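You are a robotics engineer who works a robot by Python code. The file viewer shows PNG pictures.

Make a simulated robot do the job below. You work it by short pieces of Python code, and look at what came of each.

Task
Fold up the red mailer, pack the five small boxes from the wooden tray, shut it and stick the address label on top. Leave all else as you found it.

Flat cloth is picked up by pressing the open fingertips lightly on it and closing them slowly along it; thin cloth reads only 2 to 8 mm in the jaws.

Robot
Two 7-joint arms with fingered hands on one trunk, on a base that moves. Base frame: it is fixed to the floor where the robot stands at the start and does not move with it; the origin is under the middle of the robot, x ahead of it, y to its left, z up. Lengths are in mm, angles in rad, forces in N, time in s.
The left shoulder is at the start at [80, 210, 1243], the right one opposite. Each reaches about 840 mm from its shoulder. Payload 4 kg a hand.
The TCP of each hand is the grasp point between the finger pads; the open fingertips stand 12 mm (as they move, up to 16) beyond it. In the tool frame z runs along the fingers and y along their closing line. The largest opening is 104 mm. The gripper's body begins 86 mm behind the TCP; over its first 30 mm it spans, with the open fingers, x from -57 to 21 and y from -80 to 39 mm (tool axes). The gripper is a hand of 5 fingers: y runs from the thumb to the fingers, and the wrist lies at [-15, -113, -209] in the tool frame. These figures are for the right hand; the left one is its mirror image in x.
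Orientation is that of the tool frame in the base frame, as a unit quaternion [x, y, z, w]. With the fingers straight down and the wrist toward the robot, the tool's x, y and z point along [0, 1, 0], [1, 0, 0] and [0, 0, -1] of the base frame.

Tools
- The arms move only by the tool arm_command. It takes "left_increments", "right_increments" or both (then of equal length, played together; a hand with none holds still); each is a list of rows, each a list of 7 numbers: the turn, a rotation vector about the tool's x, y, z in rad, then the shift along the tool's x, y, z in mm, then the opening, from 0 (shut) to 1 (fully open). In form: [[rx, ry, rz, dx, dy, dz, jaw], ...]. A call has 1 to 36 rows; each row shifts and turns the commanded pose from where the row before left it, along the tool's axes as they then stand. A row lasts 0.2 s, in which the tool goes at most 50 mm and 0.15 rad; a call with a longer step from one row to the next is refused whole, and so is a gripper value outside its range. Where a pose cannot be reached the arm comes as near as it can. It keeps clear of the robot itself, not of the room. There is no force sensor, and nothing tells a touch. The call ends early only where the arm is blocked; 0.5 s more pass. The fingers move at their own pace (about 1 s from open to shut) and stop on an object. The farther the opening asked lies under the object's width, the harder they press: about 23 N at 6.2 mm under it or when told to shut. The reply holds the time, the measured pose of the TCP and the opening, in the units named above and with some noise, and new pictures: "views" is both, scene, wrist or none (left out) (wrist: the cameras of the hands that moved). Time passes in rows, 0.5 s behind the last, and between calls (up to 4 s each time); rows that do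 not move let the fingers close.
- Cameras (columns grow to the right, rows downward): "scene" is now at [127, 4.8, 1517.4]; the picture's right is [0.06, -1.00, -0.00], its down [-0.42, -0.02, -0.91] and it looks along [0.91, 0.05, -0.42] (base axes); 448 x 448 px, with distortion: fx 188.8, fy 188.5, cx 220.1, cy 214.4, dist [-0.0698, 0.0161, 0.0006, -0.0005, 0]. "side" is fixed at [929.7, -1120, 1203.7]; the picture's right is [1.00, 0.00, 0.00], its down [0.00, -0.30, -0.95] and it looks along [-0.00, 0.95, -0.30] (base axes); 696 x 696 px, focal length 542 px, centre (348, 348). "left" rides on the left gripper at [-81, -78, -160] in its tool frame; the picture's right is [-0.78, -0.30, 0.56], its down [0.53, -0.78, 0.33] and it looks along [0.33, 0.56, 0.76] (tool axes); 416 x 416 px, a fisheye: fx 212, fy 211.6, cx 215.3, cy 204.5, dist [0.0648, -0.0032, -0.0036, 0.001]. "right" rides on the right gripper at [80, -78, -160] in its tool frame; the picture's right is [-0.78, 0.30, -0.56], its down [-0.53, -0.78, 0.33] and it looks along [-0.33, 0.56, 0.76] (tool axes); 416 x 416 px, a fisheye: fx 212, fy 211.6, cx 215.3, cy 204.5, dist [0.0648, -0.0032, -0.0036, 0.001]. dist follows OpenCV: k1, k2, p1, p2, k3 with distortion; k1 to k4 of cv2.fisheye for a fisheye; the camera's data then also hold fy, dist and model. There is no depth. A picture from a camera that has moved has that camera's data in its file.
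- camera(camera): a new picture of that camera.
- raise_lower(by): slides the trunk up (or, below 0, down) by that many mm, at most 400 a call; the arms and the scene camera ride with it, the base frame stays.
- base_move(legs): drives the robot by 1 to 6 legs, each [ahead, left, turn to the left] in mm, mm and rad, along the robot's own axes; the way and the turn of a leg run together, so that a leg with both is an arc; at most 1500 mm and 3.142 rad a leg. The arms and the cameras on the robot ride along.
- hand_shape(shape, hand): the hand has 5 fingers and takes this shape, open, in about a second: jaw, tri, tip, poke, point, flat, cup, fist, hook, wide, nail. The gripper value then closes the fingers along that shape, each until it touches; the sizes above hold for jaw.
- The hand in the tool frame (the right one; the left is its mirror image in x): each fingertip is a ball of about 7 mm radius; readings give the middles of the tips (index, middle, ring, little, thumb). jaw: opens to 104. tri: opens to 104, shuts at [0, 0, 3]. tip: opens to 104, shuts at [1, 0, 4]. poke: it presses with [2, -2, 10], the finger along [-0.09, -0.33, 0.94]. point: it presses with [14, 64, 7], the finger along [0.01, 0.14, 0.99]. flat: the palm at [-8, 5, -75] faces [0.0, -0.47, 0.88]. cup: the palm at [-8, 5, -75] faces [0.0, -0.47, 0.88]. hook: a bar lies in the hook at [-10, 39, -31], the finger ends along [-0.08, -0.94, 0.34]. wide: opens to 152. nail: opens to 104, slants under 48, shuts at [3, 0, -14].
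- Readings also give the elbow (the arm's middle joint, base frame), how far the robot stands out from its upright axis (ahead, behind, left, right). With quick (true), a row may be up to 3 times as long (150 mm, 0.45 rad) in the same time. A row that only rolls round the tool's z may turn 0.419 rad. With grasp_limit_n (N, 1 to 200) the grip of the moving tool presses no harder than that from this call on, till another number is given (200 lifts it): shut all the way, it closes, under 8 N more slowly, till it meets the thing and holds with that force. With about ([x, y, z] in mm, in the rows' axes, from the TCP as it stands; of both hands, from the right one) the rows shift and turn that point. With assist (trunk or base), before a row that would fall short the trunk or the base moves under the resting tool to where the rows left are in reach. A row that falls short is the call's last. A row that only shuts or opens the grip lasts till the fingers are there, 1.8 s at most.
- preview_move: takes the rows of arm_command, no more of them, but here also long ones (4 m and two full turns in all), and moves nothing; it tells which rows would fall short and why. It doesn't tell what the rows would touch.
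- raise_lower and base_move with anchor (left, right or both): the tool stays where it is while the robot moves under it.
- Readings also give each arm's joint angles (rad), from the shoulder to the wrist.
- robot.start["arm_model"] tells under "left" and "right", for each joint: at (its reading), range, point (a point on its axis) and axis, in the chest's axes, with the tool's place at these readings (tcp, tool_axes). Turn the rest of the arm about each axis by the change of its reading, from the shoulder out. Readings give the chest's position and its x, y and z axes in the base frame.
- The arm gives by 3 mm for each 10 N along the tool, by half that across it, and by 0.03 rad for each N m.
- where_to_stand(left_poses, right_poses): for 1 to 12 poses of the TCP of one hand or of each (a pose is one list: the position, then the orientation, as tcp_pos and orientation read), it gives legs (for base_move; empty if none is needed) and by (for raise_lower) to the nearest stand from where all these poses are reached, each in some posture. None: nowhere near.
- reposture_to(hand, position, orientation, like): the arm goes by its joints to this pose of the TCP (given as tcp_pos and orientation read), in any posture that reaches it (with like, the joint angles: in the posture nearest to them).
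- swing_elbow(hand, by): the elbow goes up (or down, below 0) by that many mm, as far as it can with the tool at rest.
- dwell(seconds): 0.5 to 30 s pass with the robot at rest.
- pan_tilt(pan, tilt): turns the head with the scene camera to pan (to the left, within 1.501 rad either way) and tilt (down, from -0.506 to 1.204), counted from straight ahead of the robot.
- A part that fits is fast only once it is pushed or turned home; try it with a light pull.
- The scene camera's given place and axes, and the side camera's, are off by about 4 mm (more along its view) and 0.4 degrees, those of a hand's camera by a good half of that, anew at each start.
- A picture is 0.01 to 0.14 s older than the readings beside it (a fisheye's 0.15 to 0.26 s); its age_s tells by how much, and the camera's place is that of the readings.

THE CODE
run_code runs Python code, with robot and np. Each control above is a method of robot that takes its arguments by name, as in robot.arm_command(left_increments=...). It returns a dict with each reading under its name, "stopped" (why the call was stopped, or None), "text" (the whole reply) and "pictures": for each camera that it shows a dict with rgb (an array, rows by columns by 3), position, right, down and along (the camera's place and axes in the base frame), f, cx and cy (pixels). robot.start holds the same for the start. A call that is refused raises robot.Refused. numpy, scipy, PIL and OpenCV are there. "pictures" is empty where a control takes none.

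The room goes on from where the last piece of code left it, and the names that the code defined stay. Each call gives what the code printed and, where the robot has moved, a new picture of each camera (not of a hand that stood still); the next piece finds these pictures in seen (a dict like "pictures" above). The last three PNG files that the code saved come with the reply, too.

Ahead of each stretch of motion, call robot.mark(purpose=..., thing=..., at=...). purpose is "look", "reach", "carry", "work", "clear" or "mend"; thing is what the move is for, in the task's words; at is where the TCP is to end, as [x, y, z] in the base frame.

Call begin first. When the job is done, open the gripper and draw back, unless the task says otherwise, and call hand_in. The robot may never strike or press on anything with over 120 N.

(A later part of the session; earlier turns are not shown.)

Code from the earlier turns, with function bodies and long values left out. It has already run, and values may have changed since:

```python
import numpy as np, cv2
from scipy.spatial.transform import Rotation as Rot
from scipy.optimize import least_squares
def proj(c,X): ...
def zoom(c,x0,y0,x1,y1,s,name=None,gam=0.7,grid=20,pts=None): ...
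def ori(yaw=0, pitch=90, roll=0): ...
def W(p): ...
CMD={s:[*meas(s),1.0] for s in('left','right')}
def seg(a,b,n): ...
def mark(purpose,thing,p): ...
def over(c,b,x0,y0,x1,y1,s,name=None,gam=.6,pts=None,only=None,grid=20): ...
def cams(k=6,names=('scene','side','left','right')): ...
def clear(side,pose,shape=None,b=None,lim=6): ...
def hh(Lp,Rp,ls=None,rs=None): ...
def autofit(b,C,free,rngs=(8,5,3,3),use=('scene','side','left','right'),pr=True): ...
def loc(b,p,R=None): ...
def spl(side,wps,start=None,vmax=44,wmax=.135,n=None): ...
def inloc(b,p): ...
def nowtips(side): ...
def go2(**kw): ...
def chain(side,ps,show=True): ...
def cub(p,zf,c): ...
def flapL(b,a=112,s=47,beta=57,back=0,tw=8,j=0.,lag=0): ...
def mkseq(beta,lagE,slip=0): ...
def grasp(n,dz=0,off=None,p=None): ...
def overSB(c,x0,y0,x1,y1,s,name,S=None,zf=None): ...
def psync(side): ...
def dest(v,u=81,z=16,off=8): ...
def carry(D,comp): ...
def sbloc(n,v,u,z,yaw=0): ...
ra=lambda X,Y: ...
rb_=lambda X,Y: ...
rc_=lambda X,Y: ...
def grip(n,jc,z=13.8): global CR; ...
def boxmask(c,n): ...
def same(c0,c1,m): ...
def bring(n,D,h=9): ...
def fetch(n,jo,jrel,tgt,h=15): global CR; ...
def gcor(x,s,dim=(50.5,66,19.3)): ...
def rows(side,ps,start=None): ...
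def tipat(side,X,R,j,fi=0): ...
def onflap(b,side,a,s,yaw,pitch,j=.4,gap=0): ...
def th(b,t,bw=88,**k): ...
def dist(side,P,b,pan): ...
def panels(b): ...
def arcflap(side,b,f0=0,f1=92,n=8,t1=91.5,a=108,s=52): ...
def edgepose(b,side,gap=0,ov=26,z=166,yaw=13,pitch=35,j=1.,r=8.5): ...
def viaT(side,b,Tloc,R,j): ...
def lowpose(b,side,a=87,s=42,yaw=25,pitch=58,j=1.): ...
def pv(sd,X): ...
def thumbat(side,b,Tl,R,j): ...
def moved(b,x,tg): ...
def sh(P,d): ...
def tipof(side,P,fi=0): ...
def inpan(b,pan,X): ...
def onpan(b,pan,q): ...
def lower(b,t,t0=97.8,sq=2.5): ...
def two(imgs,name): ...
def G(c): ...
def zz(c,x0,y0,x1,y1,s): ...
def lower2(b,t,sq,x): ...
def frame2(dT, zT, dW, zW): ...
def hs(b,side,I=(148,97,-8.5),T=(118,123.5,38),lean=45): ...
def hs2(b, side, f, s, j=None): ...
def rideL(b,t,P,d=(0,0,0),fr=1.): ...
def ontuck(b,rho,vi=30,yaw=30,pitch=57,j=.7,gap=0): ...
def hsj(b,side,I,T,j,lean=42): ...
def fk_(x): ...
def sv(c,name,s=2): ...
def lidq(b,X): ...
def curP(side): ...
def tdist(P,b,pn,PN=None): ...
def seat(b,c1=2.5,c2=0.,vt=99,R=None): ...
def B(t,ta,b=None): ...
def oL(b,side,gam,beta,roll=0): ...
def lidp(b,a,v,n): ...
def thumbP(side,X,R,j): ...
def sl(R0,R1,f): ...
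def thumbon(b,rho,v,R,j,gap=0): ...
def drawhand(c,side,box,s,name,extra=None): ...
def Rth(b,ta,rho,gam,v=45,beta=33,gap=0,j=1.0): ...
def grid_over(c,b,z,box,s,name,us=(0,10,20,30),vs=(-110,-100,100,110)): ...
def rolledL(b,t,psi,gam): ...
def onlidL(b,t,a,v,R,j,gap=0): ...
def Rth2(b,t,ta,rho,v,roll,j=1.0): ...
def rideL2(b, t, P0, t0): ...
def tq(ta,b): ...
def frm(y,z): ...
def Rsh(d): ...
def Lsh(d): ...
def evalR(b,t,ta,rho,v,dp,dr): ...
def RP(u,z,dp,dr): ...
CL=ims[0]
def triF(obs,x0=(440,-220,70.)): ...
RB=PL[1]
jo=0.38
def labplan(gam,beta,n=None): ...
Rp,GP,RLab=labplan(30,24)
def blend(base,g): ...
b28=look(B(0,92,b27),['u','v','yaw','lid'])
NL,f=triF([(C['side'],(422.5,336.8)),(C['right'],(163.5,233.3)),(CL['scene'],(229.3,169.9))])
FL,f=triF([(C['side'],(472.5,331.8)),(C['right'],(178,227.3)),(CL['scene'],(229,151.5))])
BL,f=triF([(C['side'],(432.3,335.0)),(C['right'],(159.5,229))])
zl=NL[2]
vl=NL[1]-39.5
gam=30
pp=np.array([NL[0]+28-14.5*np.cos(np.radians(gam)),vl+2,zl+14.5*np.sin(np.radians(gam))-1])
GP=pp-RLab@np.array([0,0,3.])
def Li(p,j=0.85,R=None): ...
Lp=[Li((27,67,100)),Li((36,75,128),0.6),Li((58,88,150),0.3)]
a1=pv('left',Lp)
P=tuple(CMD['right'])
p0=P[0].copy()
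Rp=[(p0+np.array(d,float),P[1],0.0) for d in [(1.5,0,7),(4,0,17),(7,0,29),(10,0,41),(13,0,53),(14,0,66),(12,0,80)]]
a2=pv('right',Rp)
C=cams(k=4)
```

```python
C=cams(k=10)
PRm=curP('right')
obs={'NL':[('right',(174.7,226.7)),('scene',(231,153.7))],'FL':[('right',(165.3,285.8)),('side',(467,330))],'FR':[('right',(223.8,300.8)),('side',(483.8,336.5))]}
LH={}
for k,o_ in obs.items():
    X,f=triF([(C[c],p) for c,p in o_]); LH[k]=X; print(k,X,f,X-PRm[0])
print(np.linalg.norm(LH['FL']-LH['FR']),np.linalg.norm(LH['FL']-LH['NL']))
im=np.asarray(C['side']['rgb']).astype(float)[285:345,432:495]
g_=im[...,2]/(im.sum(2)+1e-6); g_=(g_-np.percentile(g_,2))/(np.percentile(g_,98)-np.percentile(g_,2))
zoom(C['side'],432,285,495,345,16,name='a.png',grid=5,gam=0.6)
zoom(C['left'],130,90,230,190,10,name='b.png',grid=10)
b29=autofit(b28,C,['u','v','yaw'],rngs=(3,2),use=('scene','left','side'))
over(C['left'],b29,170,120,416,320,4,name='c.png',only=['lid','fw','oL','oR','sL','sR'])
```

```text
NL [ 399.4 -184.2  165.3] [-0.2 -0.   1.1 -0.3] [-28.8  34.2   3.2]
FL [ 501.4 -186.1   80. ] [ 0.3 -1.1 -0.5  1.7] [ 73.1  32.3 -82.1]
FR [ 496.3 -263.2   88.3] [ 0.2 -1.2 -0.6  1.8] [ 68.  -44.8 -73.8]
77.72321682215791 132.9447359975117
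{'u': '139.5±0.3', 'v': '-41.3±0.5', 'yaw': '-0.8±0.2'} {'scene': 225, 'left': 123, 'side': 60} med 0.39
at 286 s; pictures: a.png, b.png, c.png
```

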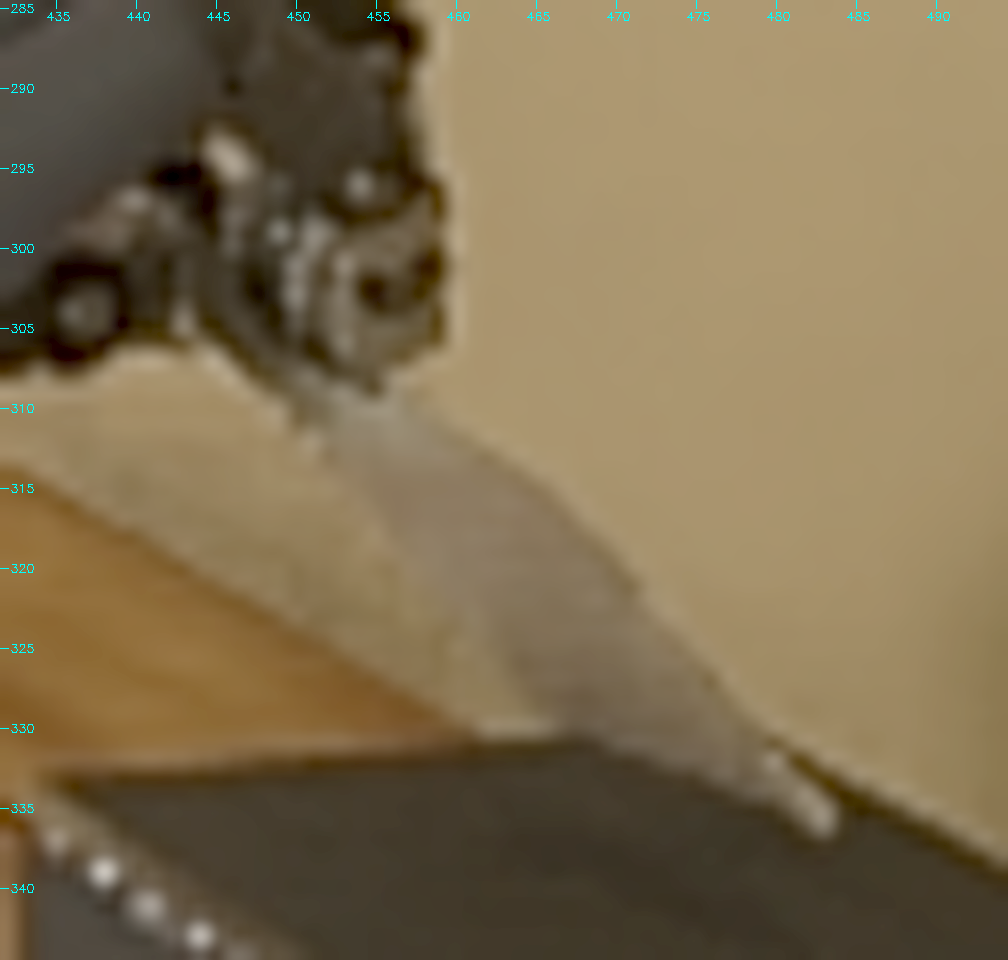

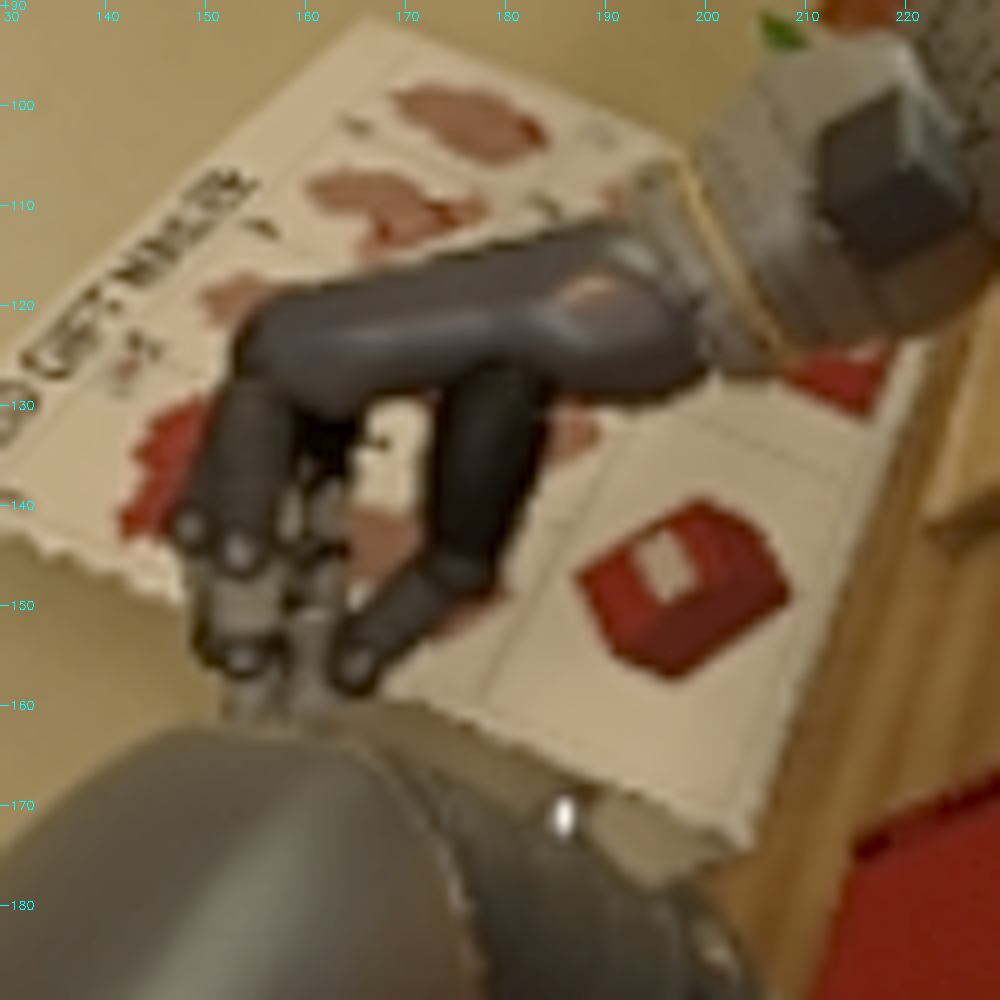

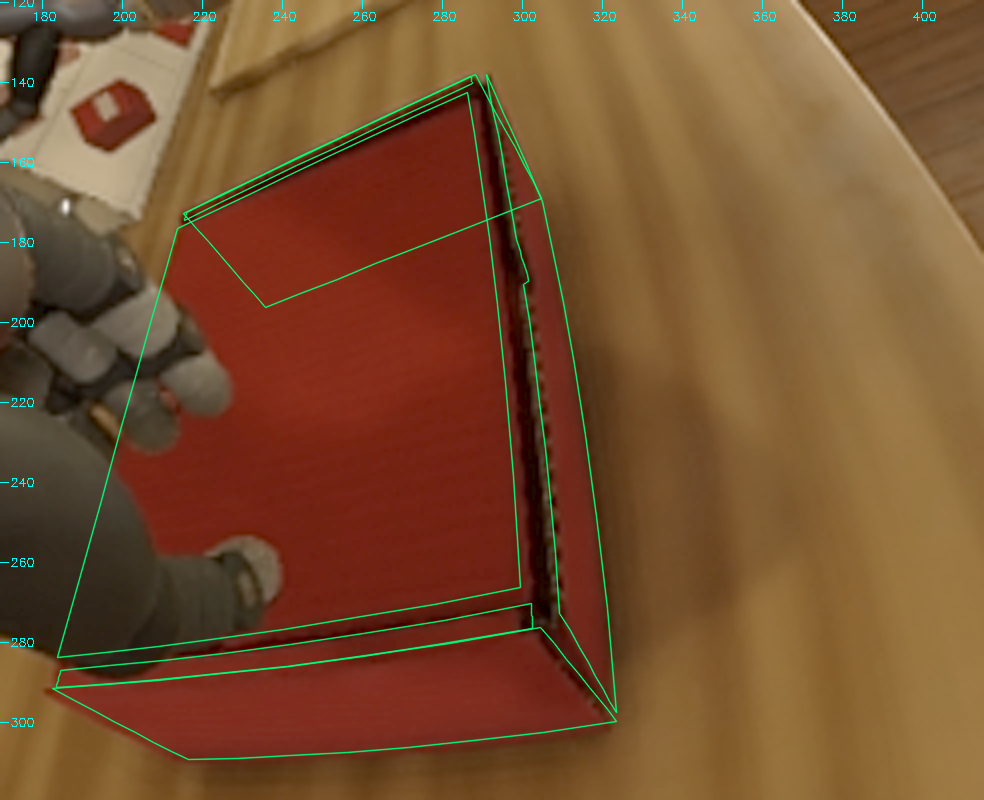

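```python
psync('left'); psync('right')
PR=tuple(CMD['right']); PL=tuple(CMD['left'])
b29['lid']=92; b29['tuck']=92
hov=np.array(loc(b29,(70.5,-14.3,172)))
Rp=spl('right',[(np.array([385,-200,178.]),PR[1],0),(np.array([262,-92,182.]),PR[1],0),(hov,PR[1],0)],n=9)
RPs=Rot.from_euler('z',b29['yaw'],degrees=True).as_matrix()@ori(-75,88,0)
print(RPs)
jp=0.2
def Lt(u,v,z): return (np.array(loc(b29,(u,v,z)))-RPs@np.array([0,0,3.5]),RPs,jp)
Lp=spl('left',[Lt(122,72,135)],n=7); Lp=Lp+[Lp[-1]]*2
hh(Lp,Rp)
lay=[(np.array(loc(b29,p)),PR[1],0) for p in [(70.5,-14.3,156),(56,-14.3,136),(46,-14.3,116),(42,-14.3,100)]]
dabs=[Lt(u,-20,82) for u in (124,95,66,37)]
print(pv('right',Rp+lay)); print(pv('left',Lp+spl('left',[Lt(124,-20,110)]+dabs,start=Lp[-1])))
chain('right',Rp[::2]+lay)
print(clear('right',lay[-1],'jaw',b29,lim=20))
for d in dabs: hh([d],[lay[-1]])
print([inloc(b29,tipof('left',dabs[0],i)) for i in range(5)])
```

```text
[[ 1.   0.2  0. ]
 [ 0.2 -1.  -0. ]
 [ 0.   0.  -1. ]]
hand-hand (49, 7, 'f0d', 'f0tip')
every row is in reach
every row is in reach
[ 402. -208.  174.] 0.0 [-0.   0.5 -0.1  1.1 -0.6  0.3  0.8] 0.0 [-115. -349.  165.]
[ 350. -175.  180.] 0.0 [-0.2  0.3 -0.   1.3 -0.5  0.2  0.7] 0.0 [-161. -336.  150.]
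[ 306. -132.  182.] 0.0 [-0.8  0.2  0.5  1.4 -0.3  0.1  0.4] 0.0 [-201. -308.  145.]
[260. -91. 182.] 0.0 [-1.5  0.3  1.2  1.5 -0.2  0.1  0.1] 0.0 [-245. -273.  151.]
[210. -57. 172.] 0.0 [-1.8  0.2  1.3  1.5  0.9  0.3 -0.9] 0.0 [-263. -311.  145.]
[210. -57. 156.] 0 [-1.8  0.1  1.2  1.5  0.8  0.4 -0.8] 0.0 [-259. -318.  144.]
[195. -56. 136.] 0 [-1.8  0.1  1.1  1.4  0.9  0.5 -0.8] 0.0 [-252. -345.  141.]
[185. -56. 116.] 0 [-1.8  0.   1.1  1.4  0.9  0.6 -0.8] 0.0 [-248. -358.  141.]
[181. -56. 100.] 0 [-1.8  0.   1.1  1.3  0.9  0.6 -0.7] 0.0 [-247. -360.  141.]
{'fw': ('thd', 4), 'lid': ('thd', 5), 'tuck': ('thd', 5)}
hand-hand (54, 0, 'thd', 'f1tip')
hand-hand (26, 0, 'f0d', 'f2tip')
hand-hand (-2, 0, 'f0d', 'f2tip')
hand-hand (-8, 0, 'f0p', 'f1p')
[array([122.7, -38.4,  82.3]), array([139.1, -34. ,  82.1]), array([155. , -30.6,  86.1]), array([169.6, -27.3,  98.2]), array([119.2,  -2.2,  82.1])]
at 286 s; pictures: scene, side
```

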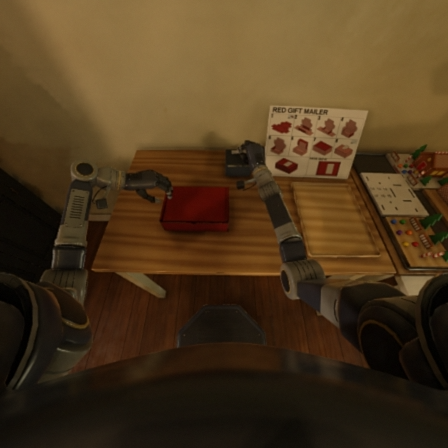

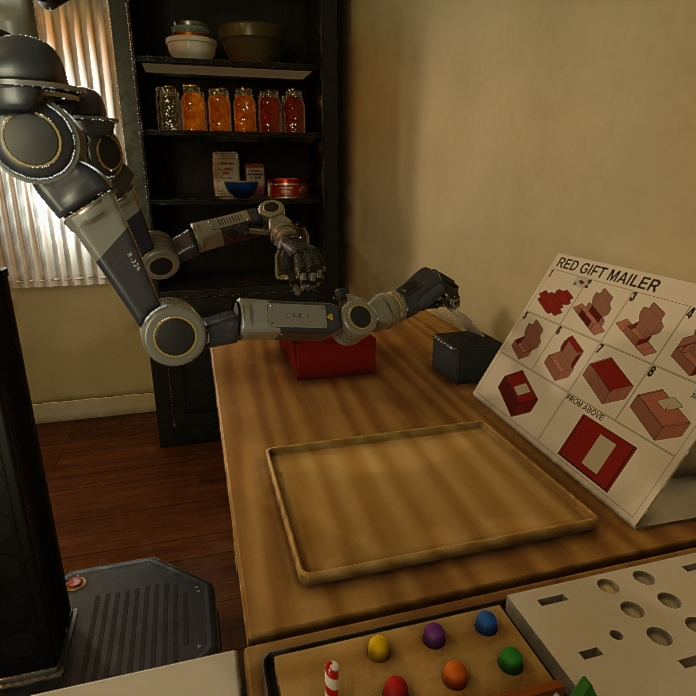

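```python
mark('carry','address label',hov)
go2(L=Lp,R=Rp)
C=cams(k=8)
b30=autofit(b29,C,['u','v','yaw'],rngs=(3,2),use=('scene','left','side'))
zoom(C['side'],260,250,390,390,7.5,name='a.png',grid=10)
zoom(C['right'],90,160,330,400,4.2,name='b.png',grid=10)
zoom(C['left'],130,60,400,330,3.8,name='c.png',grid=10)
```

```text
t 289.6
left p [263.8  32.  140.7] err [1.3 2.8 2.2] rot [-0.3 -0.   0.1] w 21.4 jaw q [0.62, 1.028, -0.965, 1.086, 1.407, -1.44, -1.089] el [-35. 227. 279.]
right p [206.6 -55.2 172.4] err [-3.3  1.3  0.4] rot [-0.5  0.2  0.3] w 0.1 wide q [-1.85, 0.152, 1.234, 1.531, 0.951, 0.351, -0.909] el [-258. -319.  142.]
{'u': '139.6±0.3', 'v': '-41.2±0.4', 'yaw': '-0.9±0.2'} {'scene': 153, 'left': 93, 'side': 186} med 0.43
at 290 s; pictures: scene, right, left, side, a.png, b.png, c.png
```

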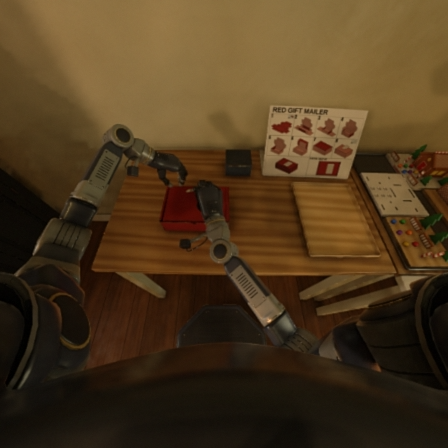

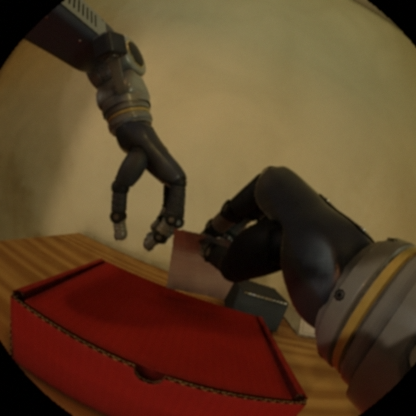

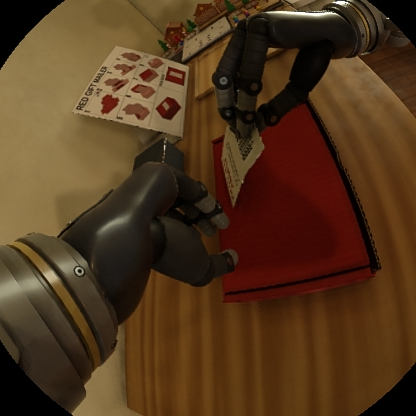

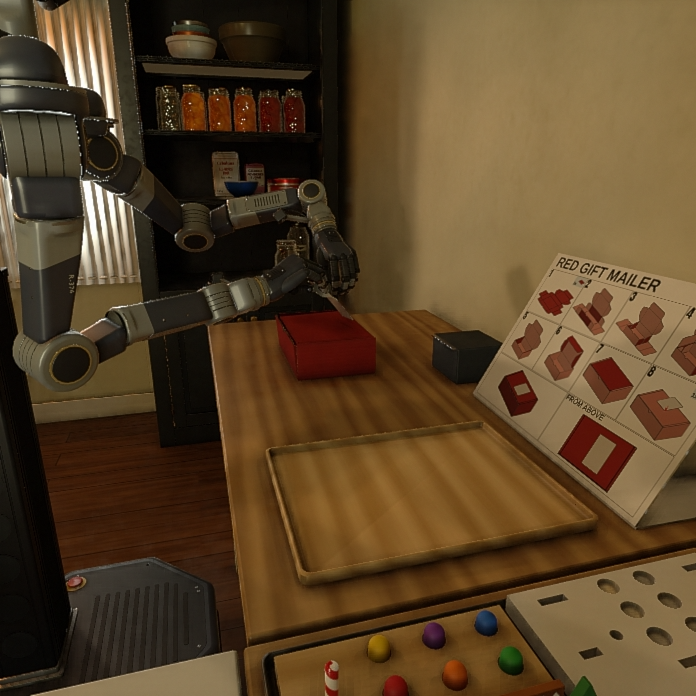

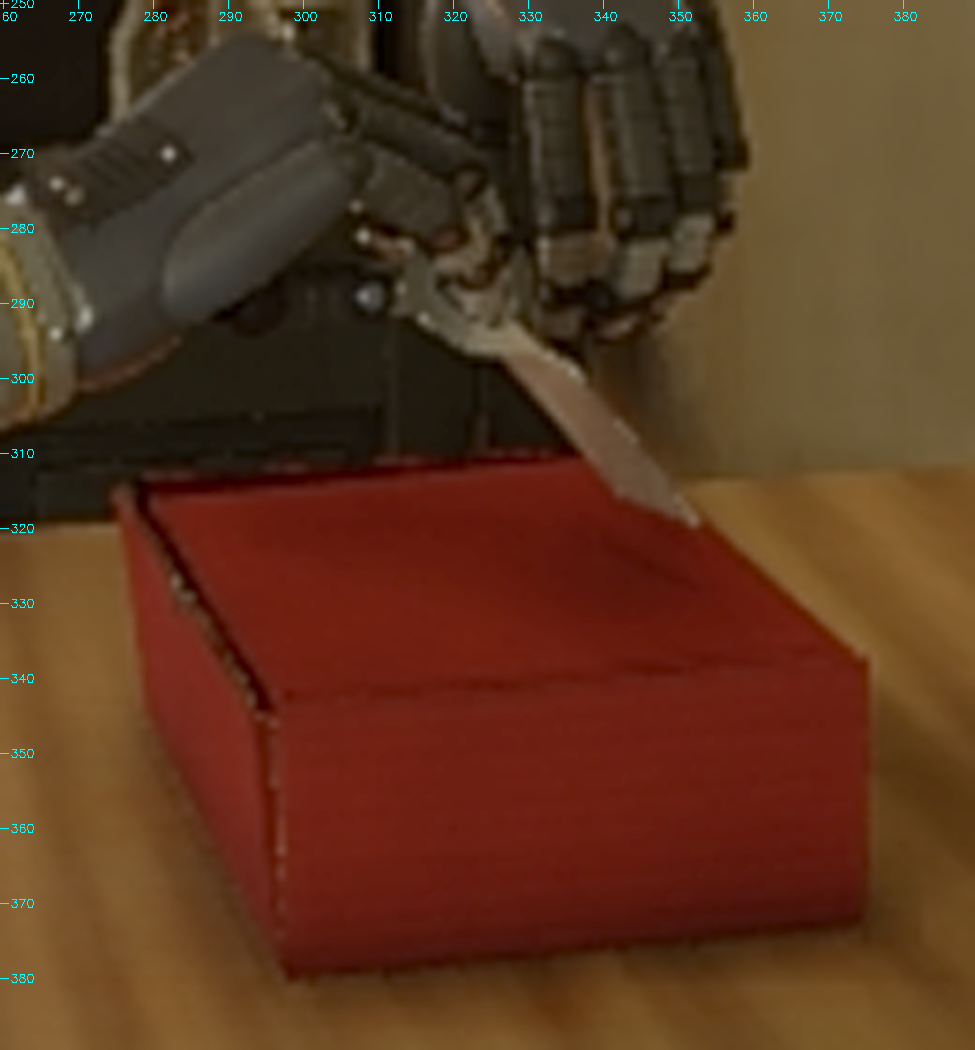

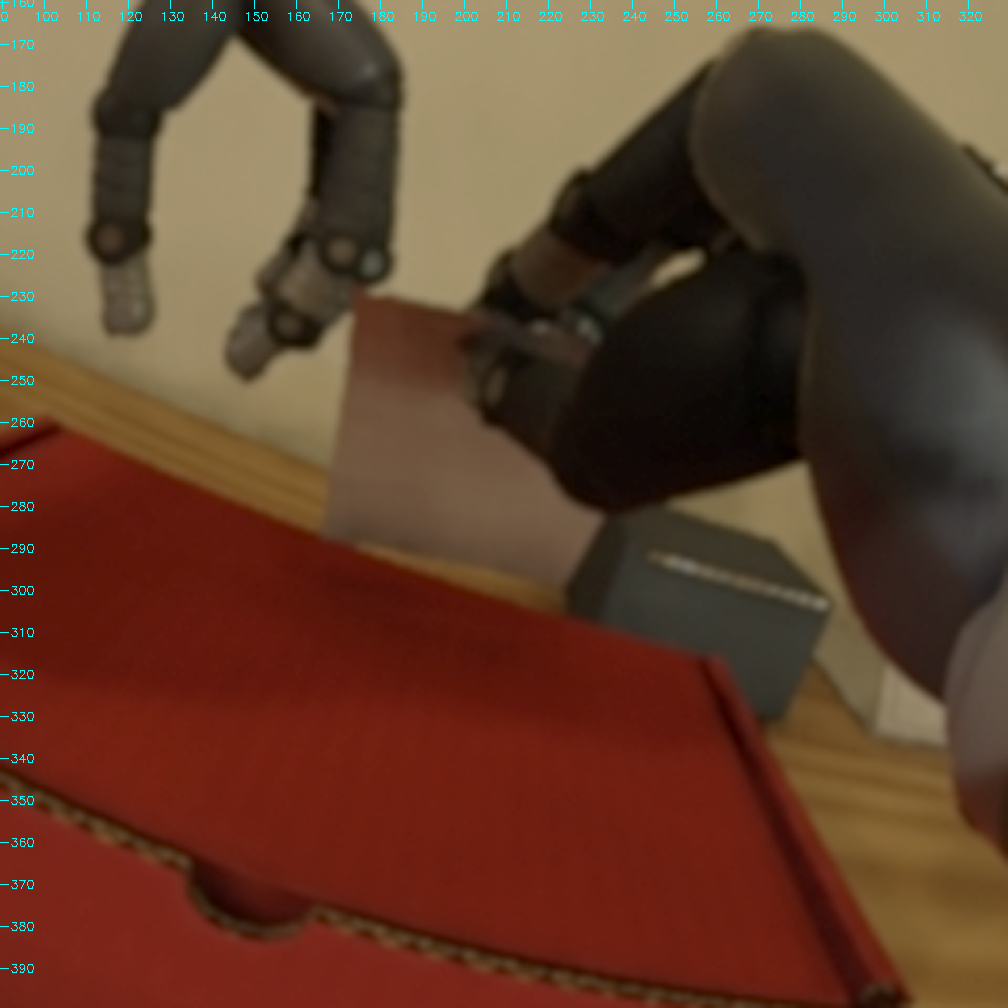

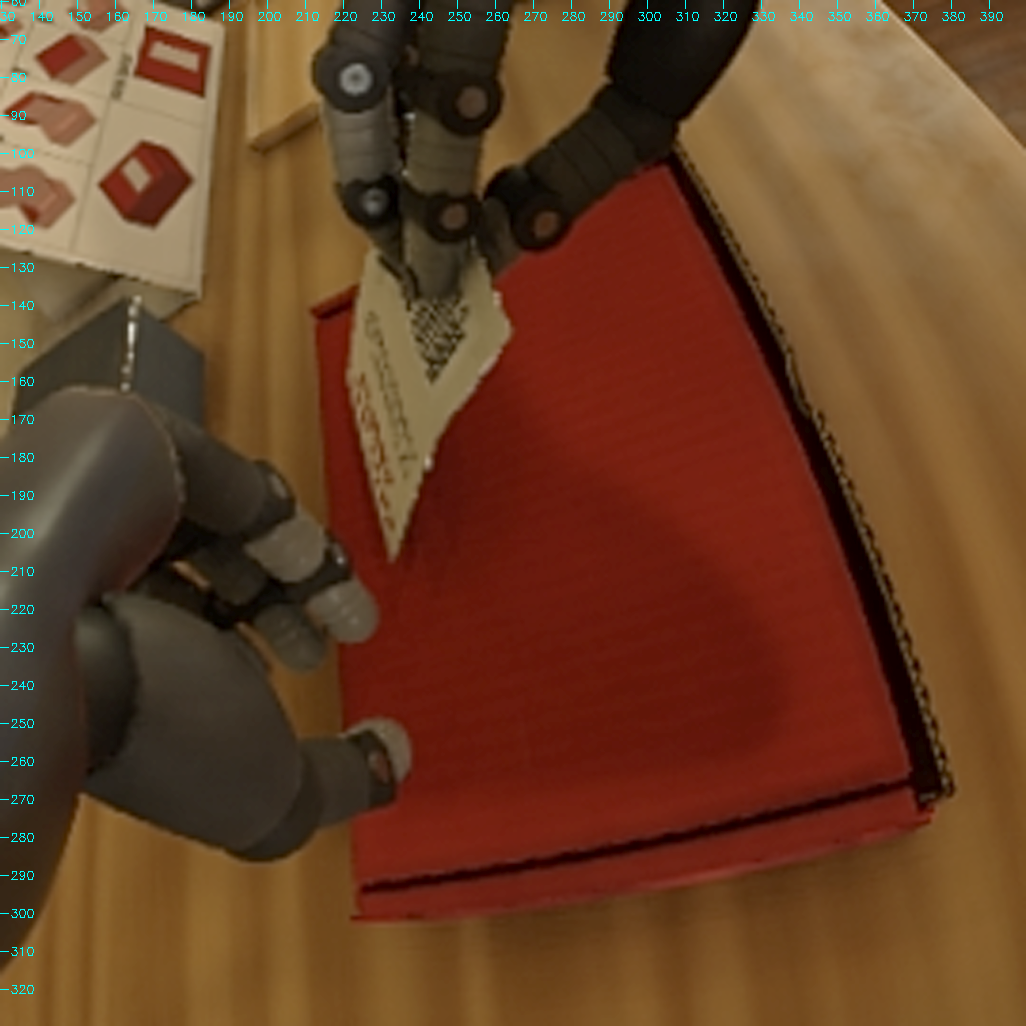

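```python
PRm=curP('right')
obs={'NL':[('right',(174.5,229.3)),('left',(264.5,146.5)),('side',(307.5,280.7))],'FL':[('right',(166.5,287.5)),('side',(342,315.5)),('left',(233,207.5))],'FR':[('right',(224,299.5)),('side',(352.7,319.7)),('left',(220.7,158))]}
for k,o_ in obs.items():
    X,f=triF([(C[c],p) for c,p in o_],x0=(250,-50,120.)); LH[k]=inloc(b30,X); print(k,LH[k],f)
print('tcp',inloc(b30,PRm[0]),[inloc(b30,t) for t in nowtips('right')])
print(np.linalg.norm(LH['FL']-LH['FR']),np.linalg.norm(LH['FL']-LH['NL']))
# lid corners
for nm_,o_ in {'lidFL':[('left',(368.5,264.5)),('side',(279.5,315.5))],'lidFR':[('left',(305,103.5)),('side',(296.3,342.3))],'lidBL':[('left',(224.5,292.5)),('right',(104,261))],'lidBR':[('left',(213,143.5)),('right',(256,319))],'wallFL':[('left',(372,274)),('side',(277,313.5))]}.items():
    X,f=triF([(C[c],p) for c,p in o_],x0=(250,-50,80.)); print(nm_,inloc(b30,X),f)
```

```text
NL [ 54.3  22.7 172.2] [-1.4  0.2 -0.7 -1.2  0.3  1. ]
FL [130.9  17.9  90.6] [-0.8  0.1 -0.2  0.4 -0.5 -0.7]
FR [135.3 -57.1  99.8] [-0.1 -0.3  0.2  0.4  0.2 -0.2]
tcp [ 67.1 -12.9 172.4] [array([ 70.5,  -6.8, 174. ]), array([ 76.6, -22.1, 172. ]), array([ 77. , -38.8, 169. ]), array([ 73.7, -57.6, 172. ]), array([ 66.7, -13. , 167. ])]
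75.68859195042631 112.08561834482543
lidFL [  2.8 117.1  75.1] [-0.   0.  -0.1 -0. ]
lidFR [   1.5 -109.3   76.3] [-0.1  0.  -0.1  0. ]
lidBL [156.9 117.   81.5] [ 0.2  0.2  0.4 -0. ]
lidBR [ 161.2 -119.1   75.5] [ 0.3  0.4  0.4 -0.2]
wallFL [  1.5 126.7  77.6] [ 0.5 -0.   1.3  0.1]
at 290 s; pictures: scene, side
```

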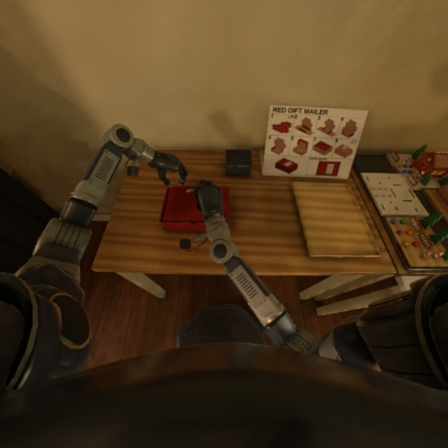

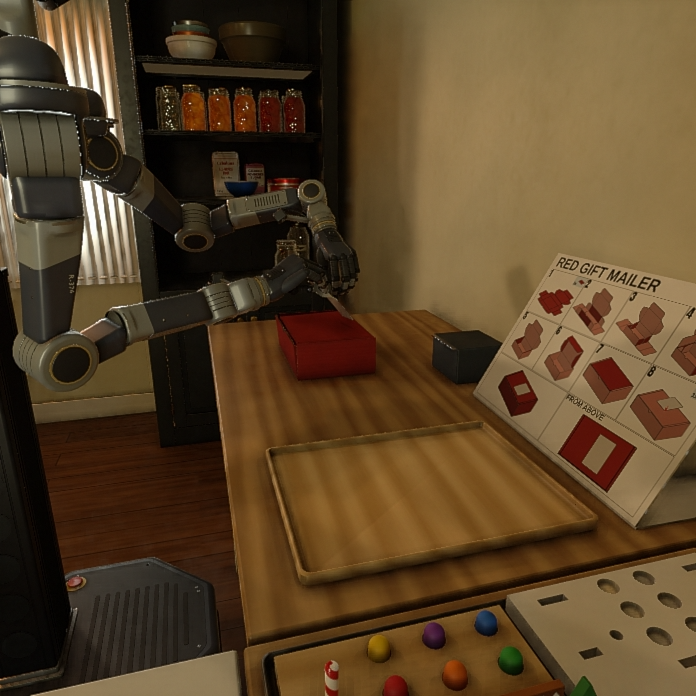

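```python
psync('left'); psync('right')
PR=tuple(CMD['right']); PL=tuple(CMD['left'])
Rb=Rot.from_euler('z',b30['yaw'],degrees=True).as_matrix()
RP2=Rb@Rot.from_euler('z',-3.3,degrees=True).as_matrix()@Rot.from_euler('x',7,degrees=True).as_matrix()@Rb.T@PR[1]
XL=nowtips('left'); LT=(np.array(XL)-PL[0])@PL[1]; print(LT,[inloc(b30,t) for t in XL])
def Rl(p,f=1,j=0): return (np.array(loc(b30,p)),sl(PR[1],RP2,f),j)
Rp=[Rl((70,-16.5,169),0.55),Rl((72.5,-19,163)),Rl((72.5,-19,156)),Rl((63.5,-19,147)),Rl((55.5,-19,136)),Rl((49.5,-19,125)),Rl((45.5,-19,115)),Rl((43.5,-19,106)),Rl((42.5,-19,99))]
zt=max(LT[0][2],LT[1][2])
def Lt(u,v,z): return (np.array(loc(b30,(u,v,z)))-RPs@np.array([0,0,zt]),RPs,jp)
Lp=[PL]*4+spl('left',[Lt(118,25,128),Lt(114,-20,100)],n=5)
print(clear('right',Rp[-1],'jaw',b30,lim=15)); hh(Lp,Rp)
a1=pv('left',Lp); a2=pv('right',Rp); print(a1,a2)
assert 'every row' in a1 and 'every row' in a2
mark('carry','address label',Rp[-1][0])
go2(L=Lp,R=Rp)
C=cams(k=6)
zoom(C['side'],260,260,390,390,7.5,name='a.png',grid=10)
zoom(C['right'],90,160,330,400,4.2,name='b.png',grid=10)
zoom(C['left'],130,60,400,330,3.8,name='c.png',grid=10)
print([inloc(b30,t) for t in nowtips('left')],[inloc(b30,t) for t in nowtips('right')])
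```

```text
[[ -7.3  17.8   5.3]
 [  9.3  17.3   5.3]
 [ 25.4  17.9   0.3]
 [ 40.5  20.4 -11.6]
 [ -0.9 -18.    4.1]] [array([120.6,  55.9, 136. ]), array([136.5,  60.7, 136. ]), array([152.2,  64.6, 141. ]), array([167.3,  66.5, 153. ]), array([117.4,  92.1, 136. ])]
{'fw': ('thd', 1), 'lid': ('thd', 3), 'tuck': ('thd', 3)}
hand-hand (45, 8, 'f0tip', 'f2tip')
every row is in reach every row is in reach
t 291.9
left p [252.1 -65.9 105.4] err [-1.2 -3.1  0.1] rot [-0.1 -0.   0. ] w 21.4 jaw q [0.464, 0.949, -1.025, 1.129, 1.316, -1.278, -0.939] el [-26. 190. 260.]
right p [182.2 -62.  102.2] err [ 0.3 -1.1  3.2] rot [-0.5  0.   0.4] w 0.1 wide q [-1.663, 0.04, 0.859, 1.286, 0.901, 0.747, -0.583] el [-247. -357.  139.]
[array([111.5, -38.2, 101. ]), array([128.4, -33.7, 101. ]), array([143.8, -30.8, 105. ]), array([157.9, -28.6, 117. ]), array([108. ,  -2.9, 101. ])] [array([ 46.1, -12.3, 101. ]), array([ 51.9, -28.5,  98. ]), array([ 52.6, -44.3,  93. ]), array([ 47.4, -62.6,  93. ]), array([ 42.5, -17.6,  93. ])]
at 292 s; pictures: scene, right, left, side, a.png, b.png, c.png
```

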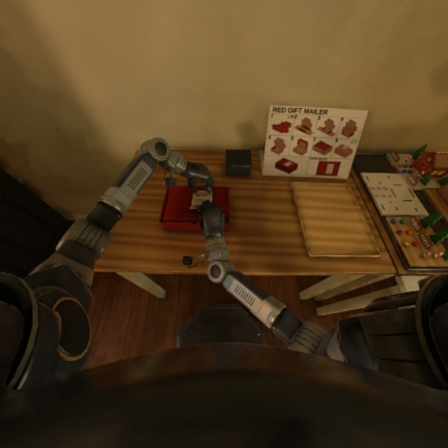

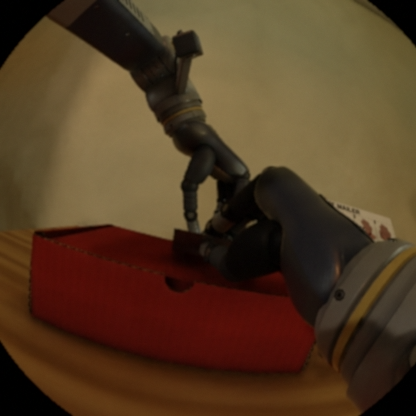

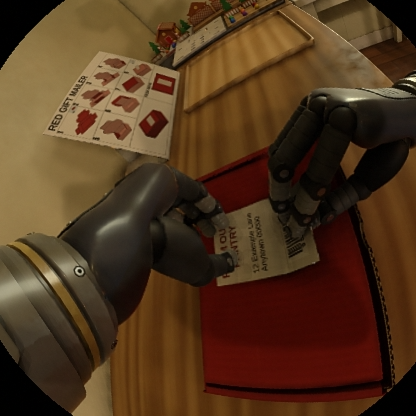

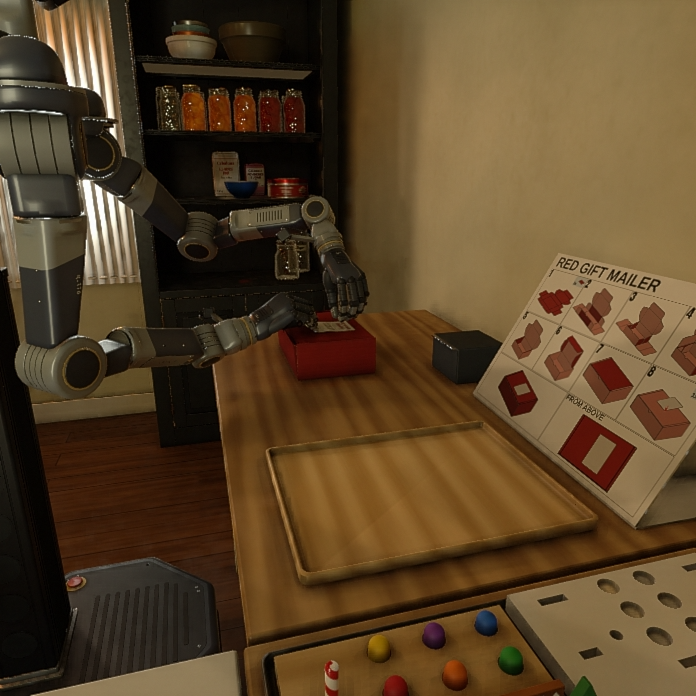

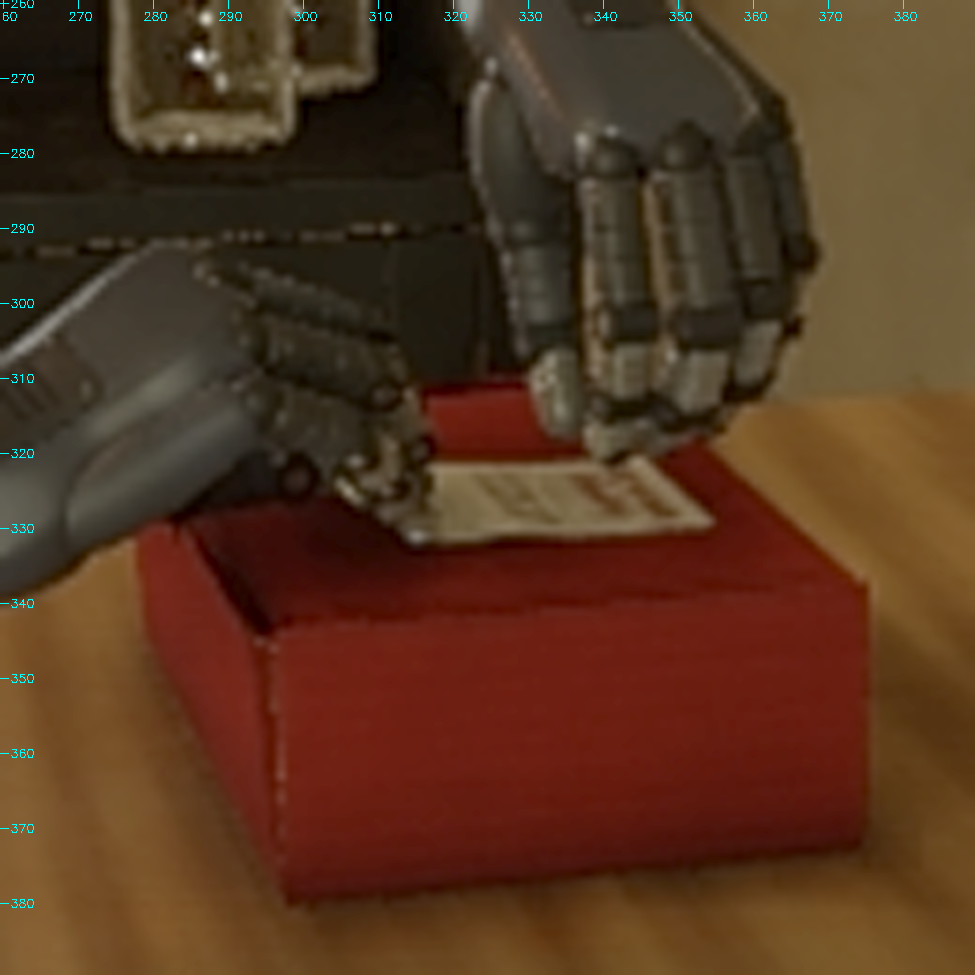

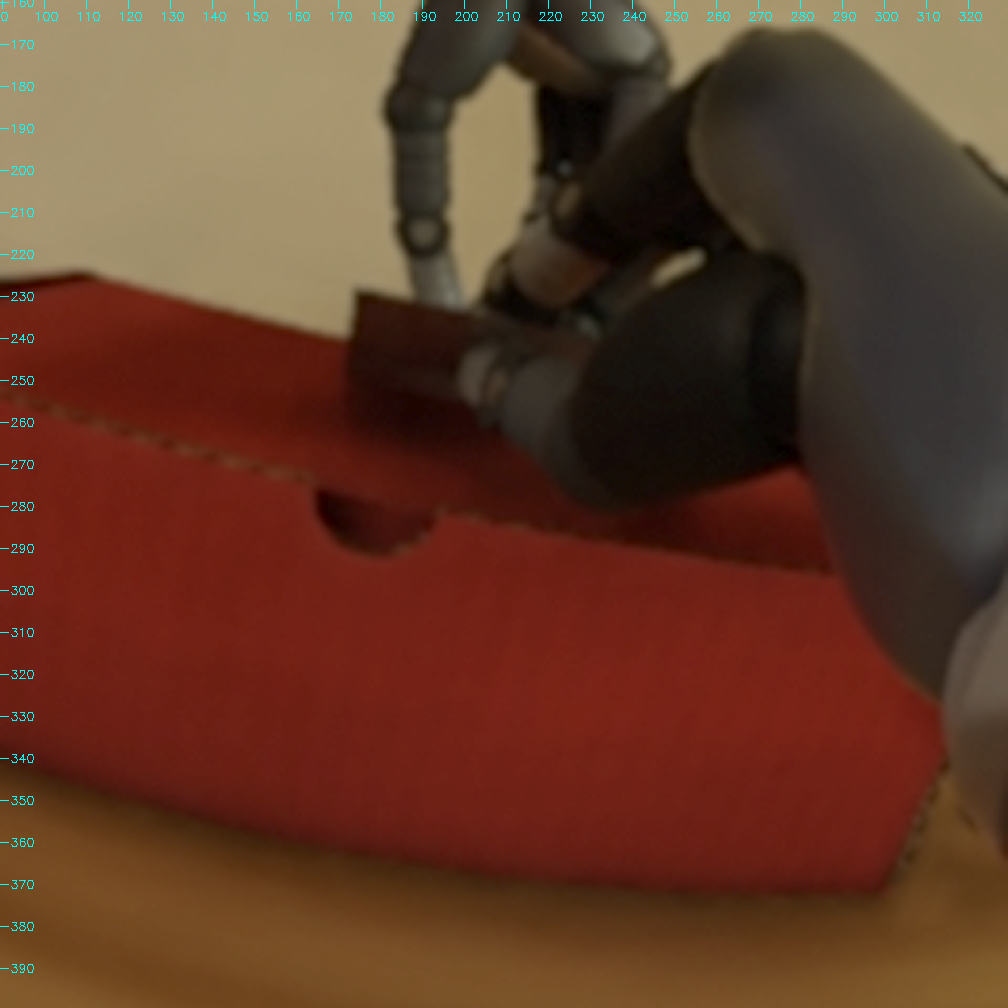

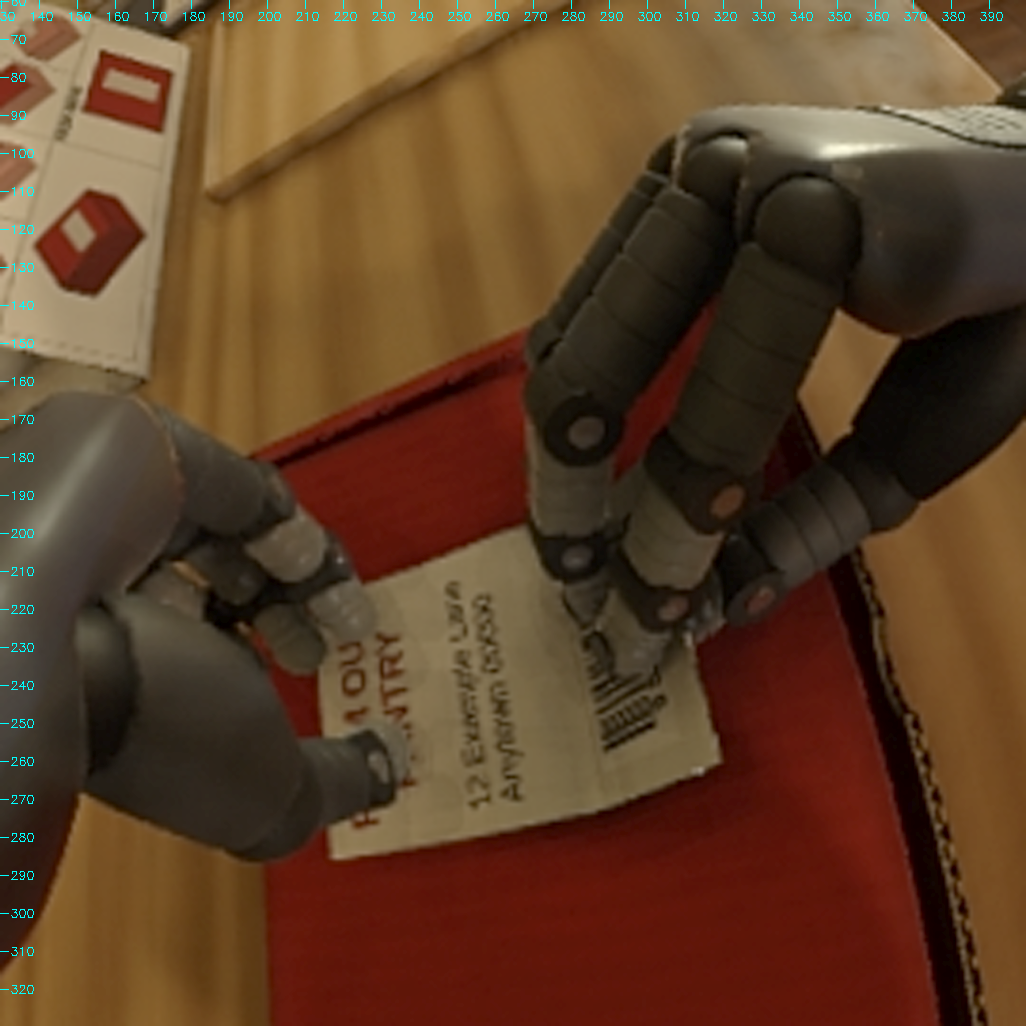

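```python
FLx=inloc(b30,triF([(C['left'],(216.5,285.5)),(C['side'],(344.5,320.5))],x0=(270,-30,80.))[0]); print('FL',FLx)
def onlid(c,px,z=78.5):
    r=least_squares(lambda x: np.array(proj(c,W(loc(b30,(x[0],x[1],z))))).ravel()-np.array(px),[80,0.]); return r.x
print(onlid(C['left'],(216.5,285.5)),onlid(C['side'],(354.7,329)),onlid(C['left'],(268,277.3)),onlid(C['left'],(262,199.5)))
assert abs(FLx[0]-138.5)<8 and abs(FLx[1]-18)<10
psync('left')
Lp=[Lt(116,-20,88),Lt(117,-20,81),Lt(117,-20,78.5),Lt(117,-20,78.5),Lt(110,-20,92),Lt(92,-20,92),Lt(89,-20,81),Lt(89,-20,77.5),Lt(89,-20,77.5)]
hh(Lp,[tuple(CMD['right'])]*len(Lp))
a1=pv('left',Lp); print(a1); assert 'every row' in a1
mark('work','address label',Lp[-1][0])
go2(L=Lp)
C=cams(k=6)
zoom(C['side'],260,260,390,390,7.5,name='a.png',grid=10)
zoom(C['left'],130,60,400,330,3.8,name='c.png',grid=10)
print([inloc(b30,t) for t in nowtips('left')],[inloc(b30,t) for t in nowtips('right')])
```

```text
FL [137.3  14.8  80.7]
[139.   14.5] [140.7 -53.2] [83.2 14.8] [ 76.5 -63. ]
hand-hand (20, 6, 'f0d', 'f2tip')
every row is in reach
t 294.0
left p [229.5 -59.   90.7] err [1.2 3.5 7.9] rot [-0.   0.5 -0.2] w 23.4 jaw q [0.536, 0.862, -1.045, 1.237, 1.253, -1.281, -0.925] el [-53. 197. 236.]
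right p [184.3 -62.8 100.1] err [ 2.5 -1.9  1.1] rot [-0.3 -0.1  0.4] w 0.1 wide q [-1.656, 0.045, 0.862, 1.278, 0.89, 0.74, -0.576] el [-245. -351.  137.]
[array([ 87.3, -35.5,  78. ]), array([104.2, -31. ,  78. ]), array([119.9, -27.1,  82. ]), array([135. , -25.2,  95. ]), array([85.1,  0.5, 79. ])] [array([ 46.1, -12.3, 101. ]), array([ 51.2, -27.3,  97. ]), array([ 52.6, -44.3,  93. ]), array([ 48.1, -63.9,  94. ]), array([ 42.8, -16.6,  92. ])]
at 294 s; pictures: scene, left, side, a.png, c.png
```

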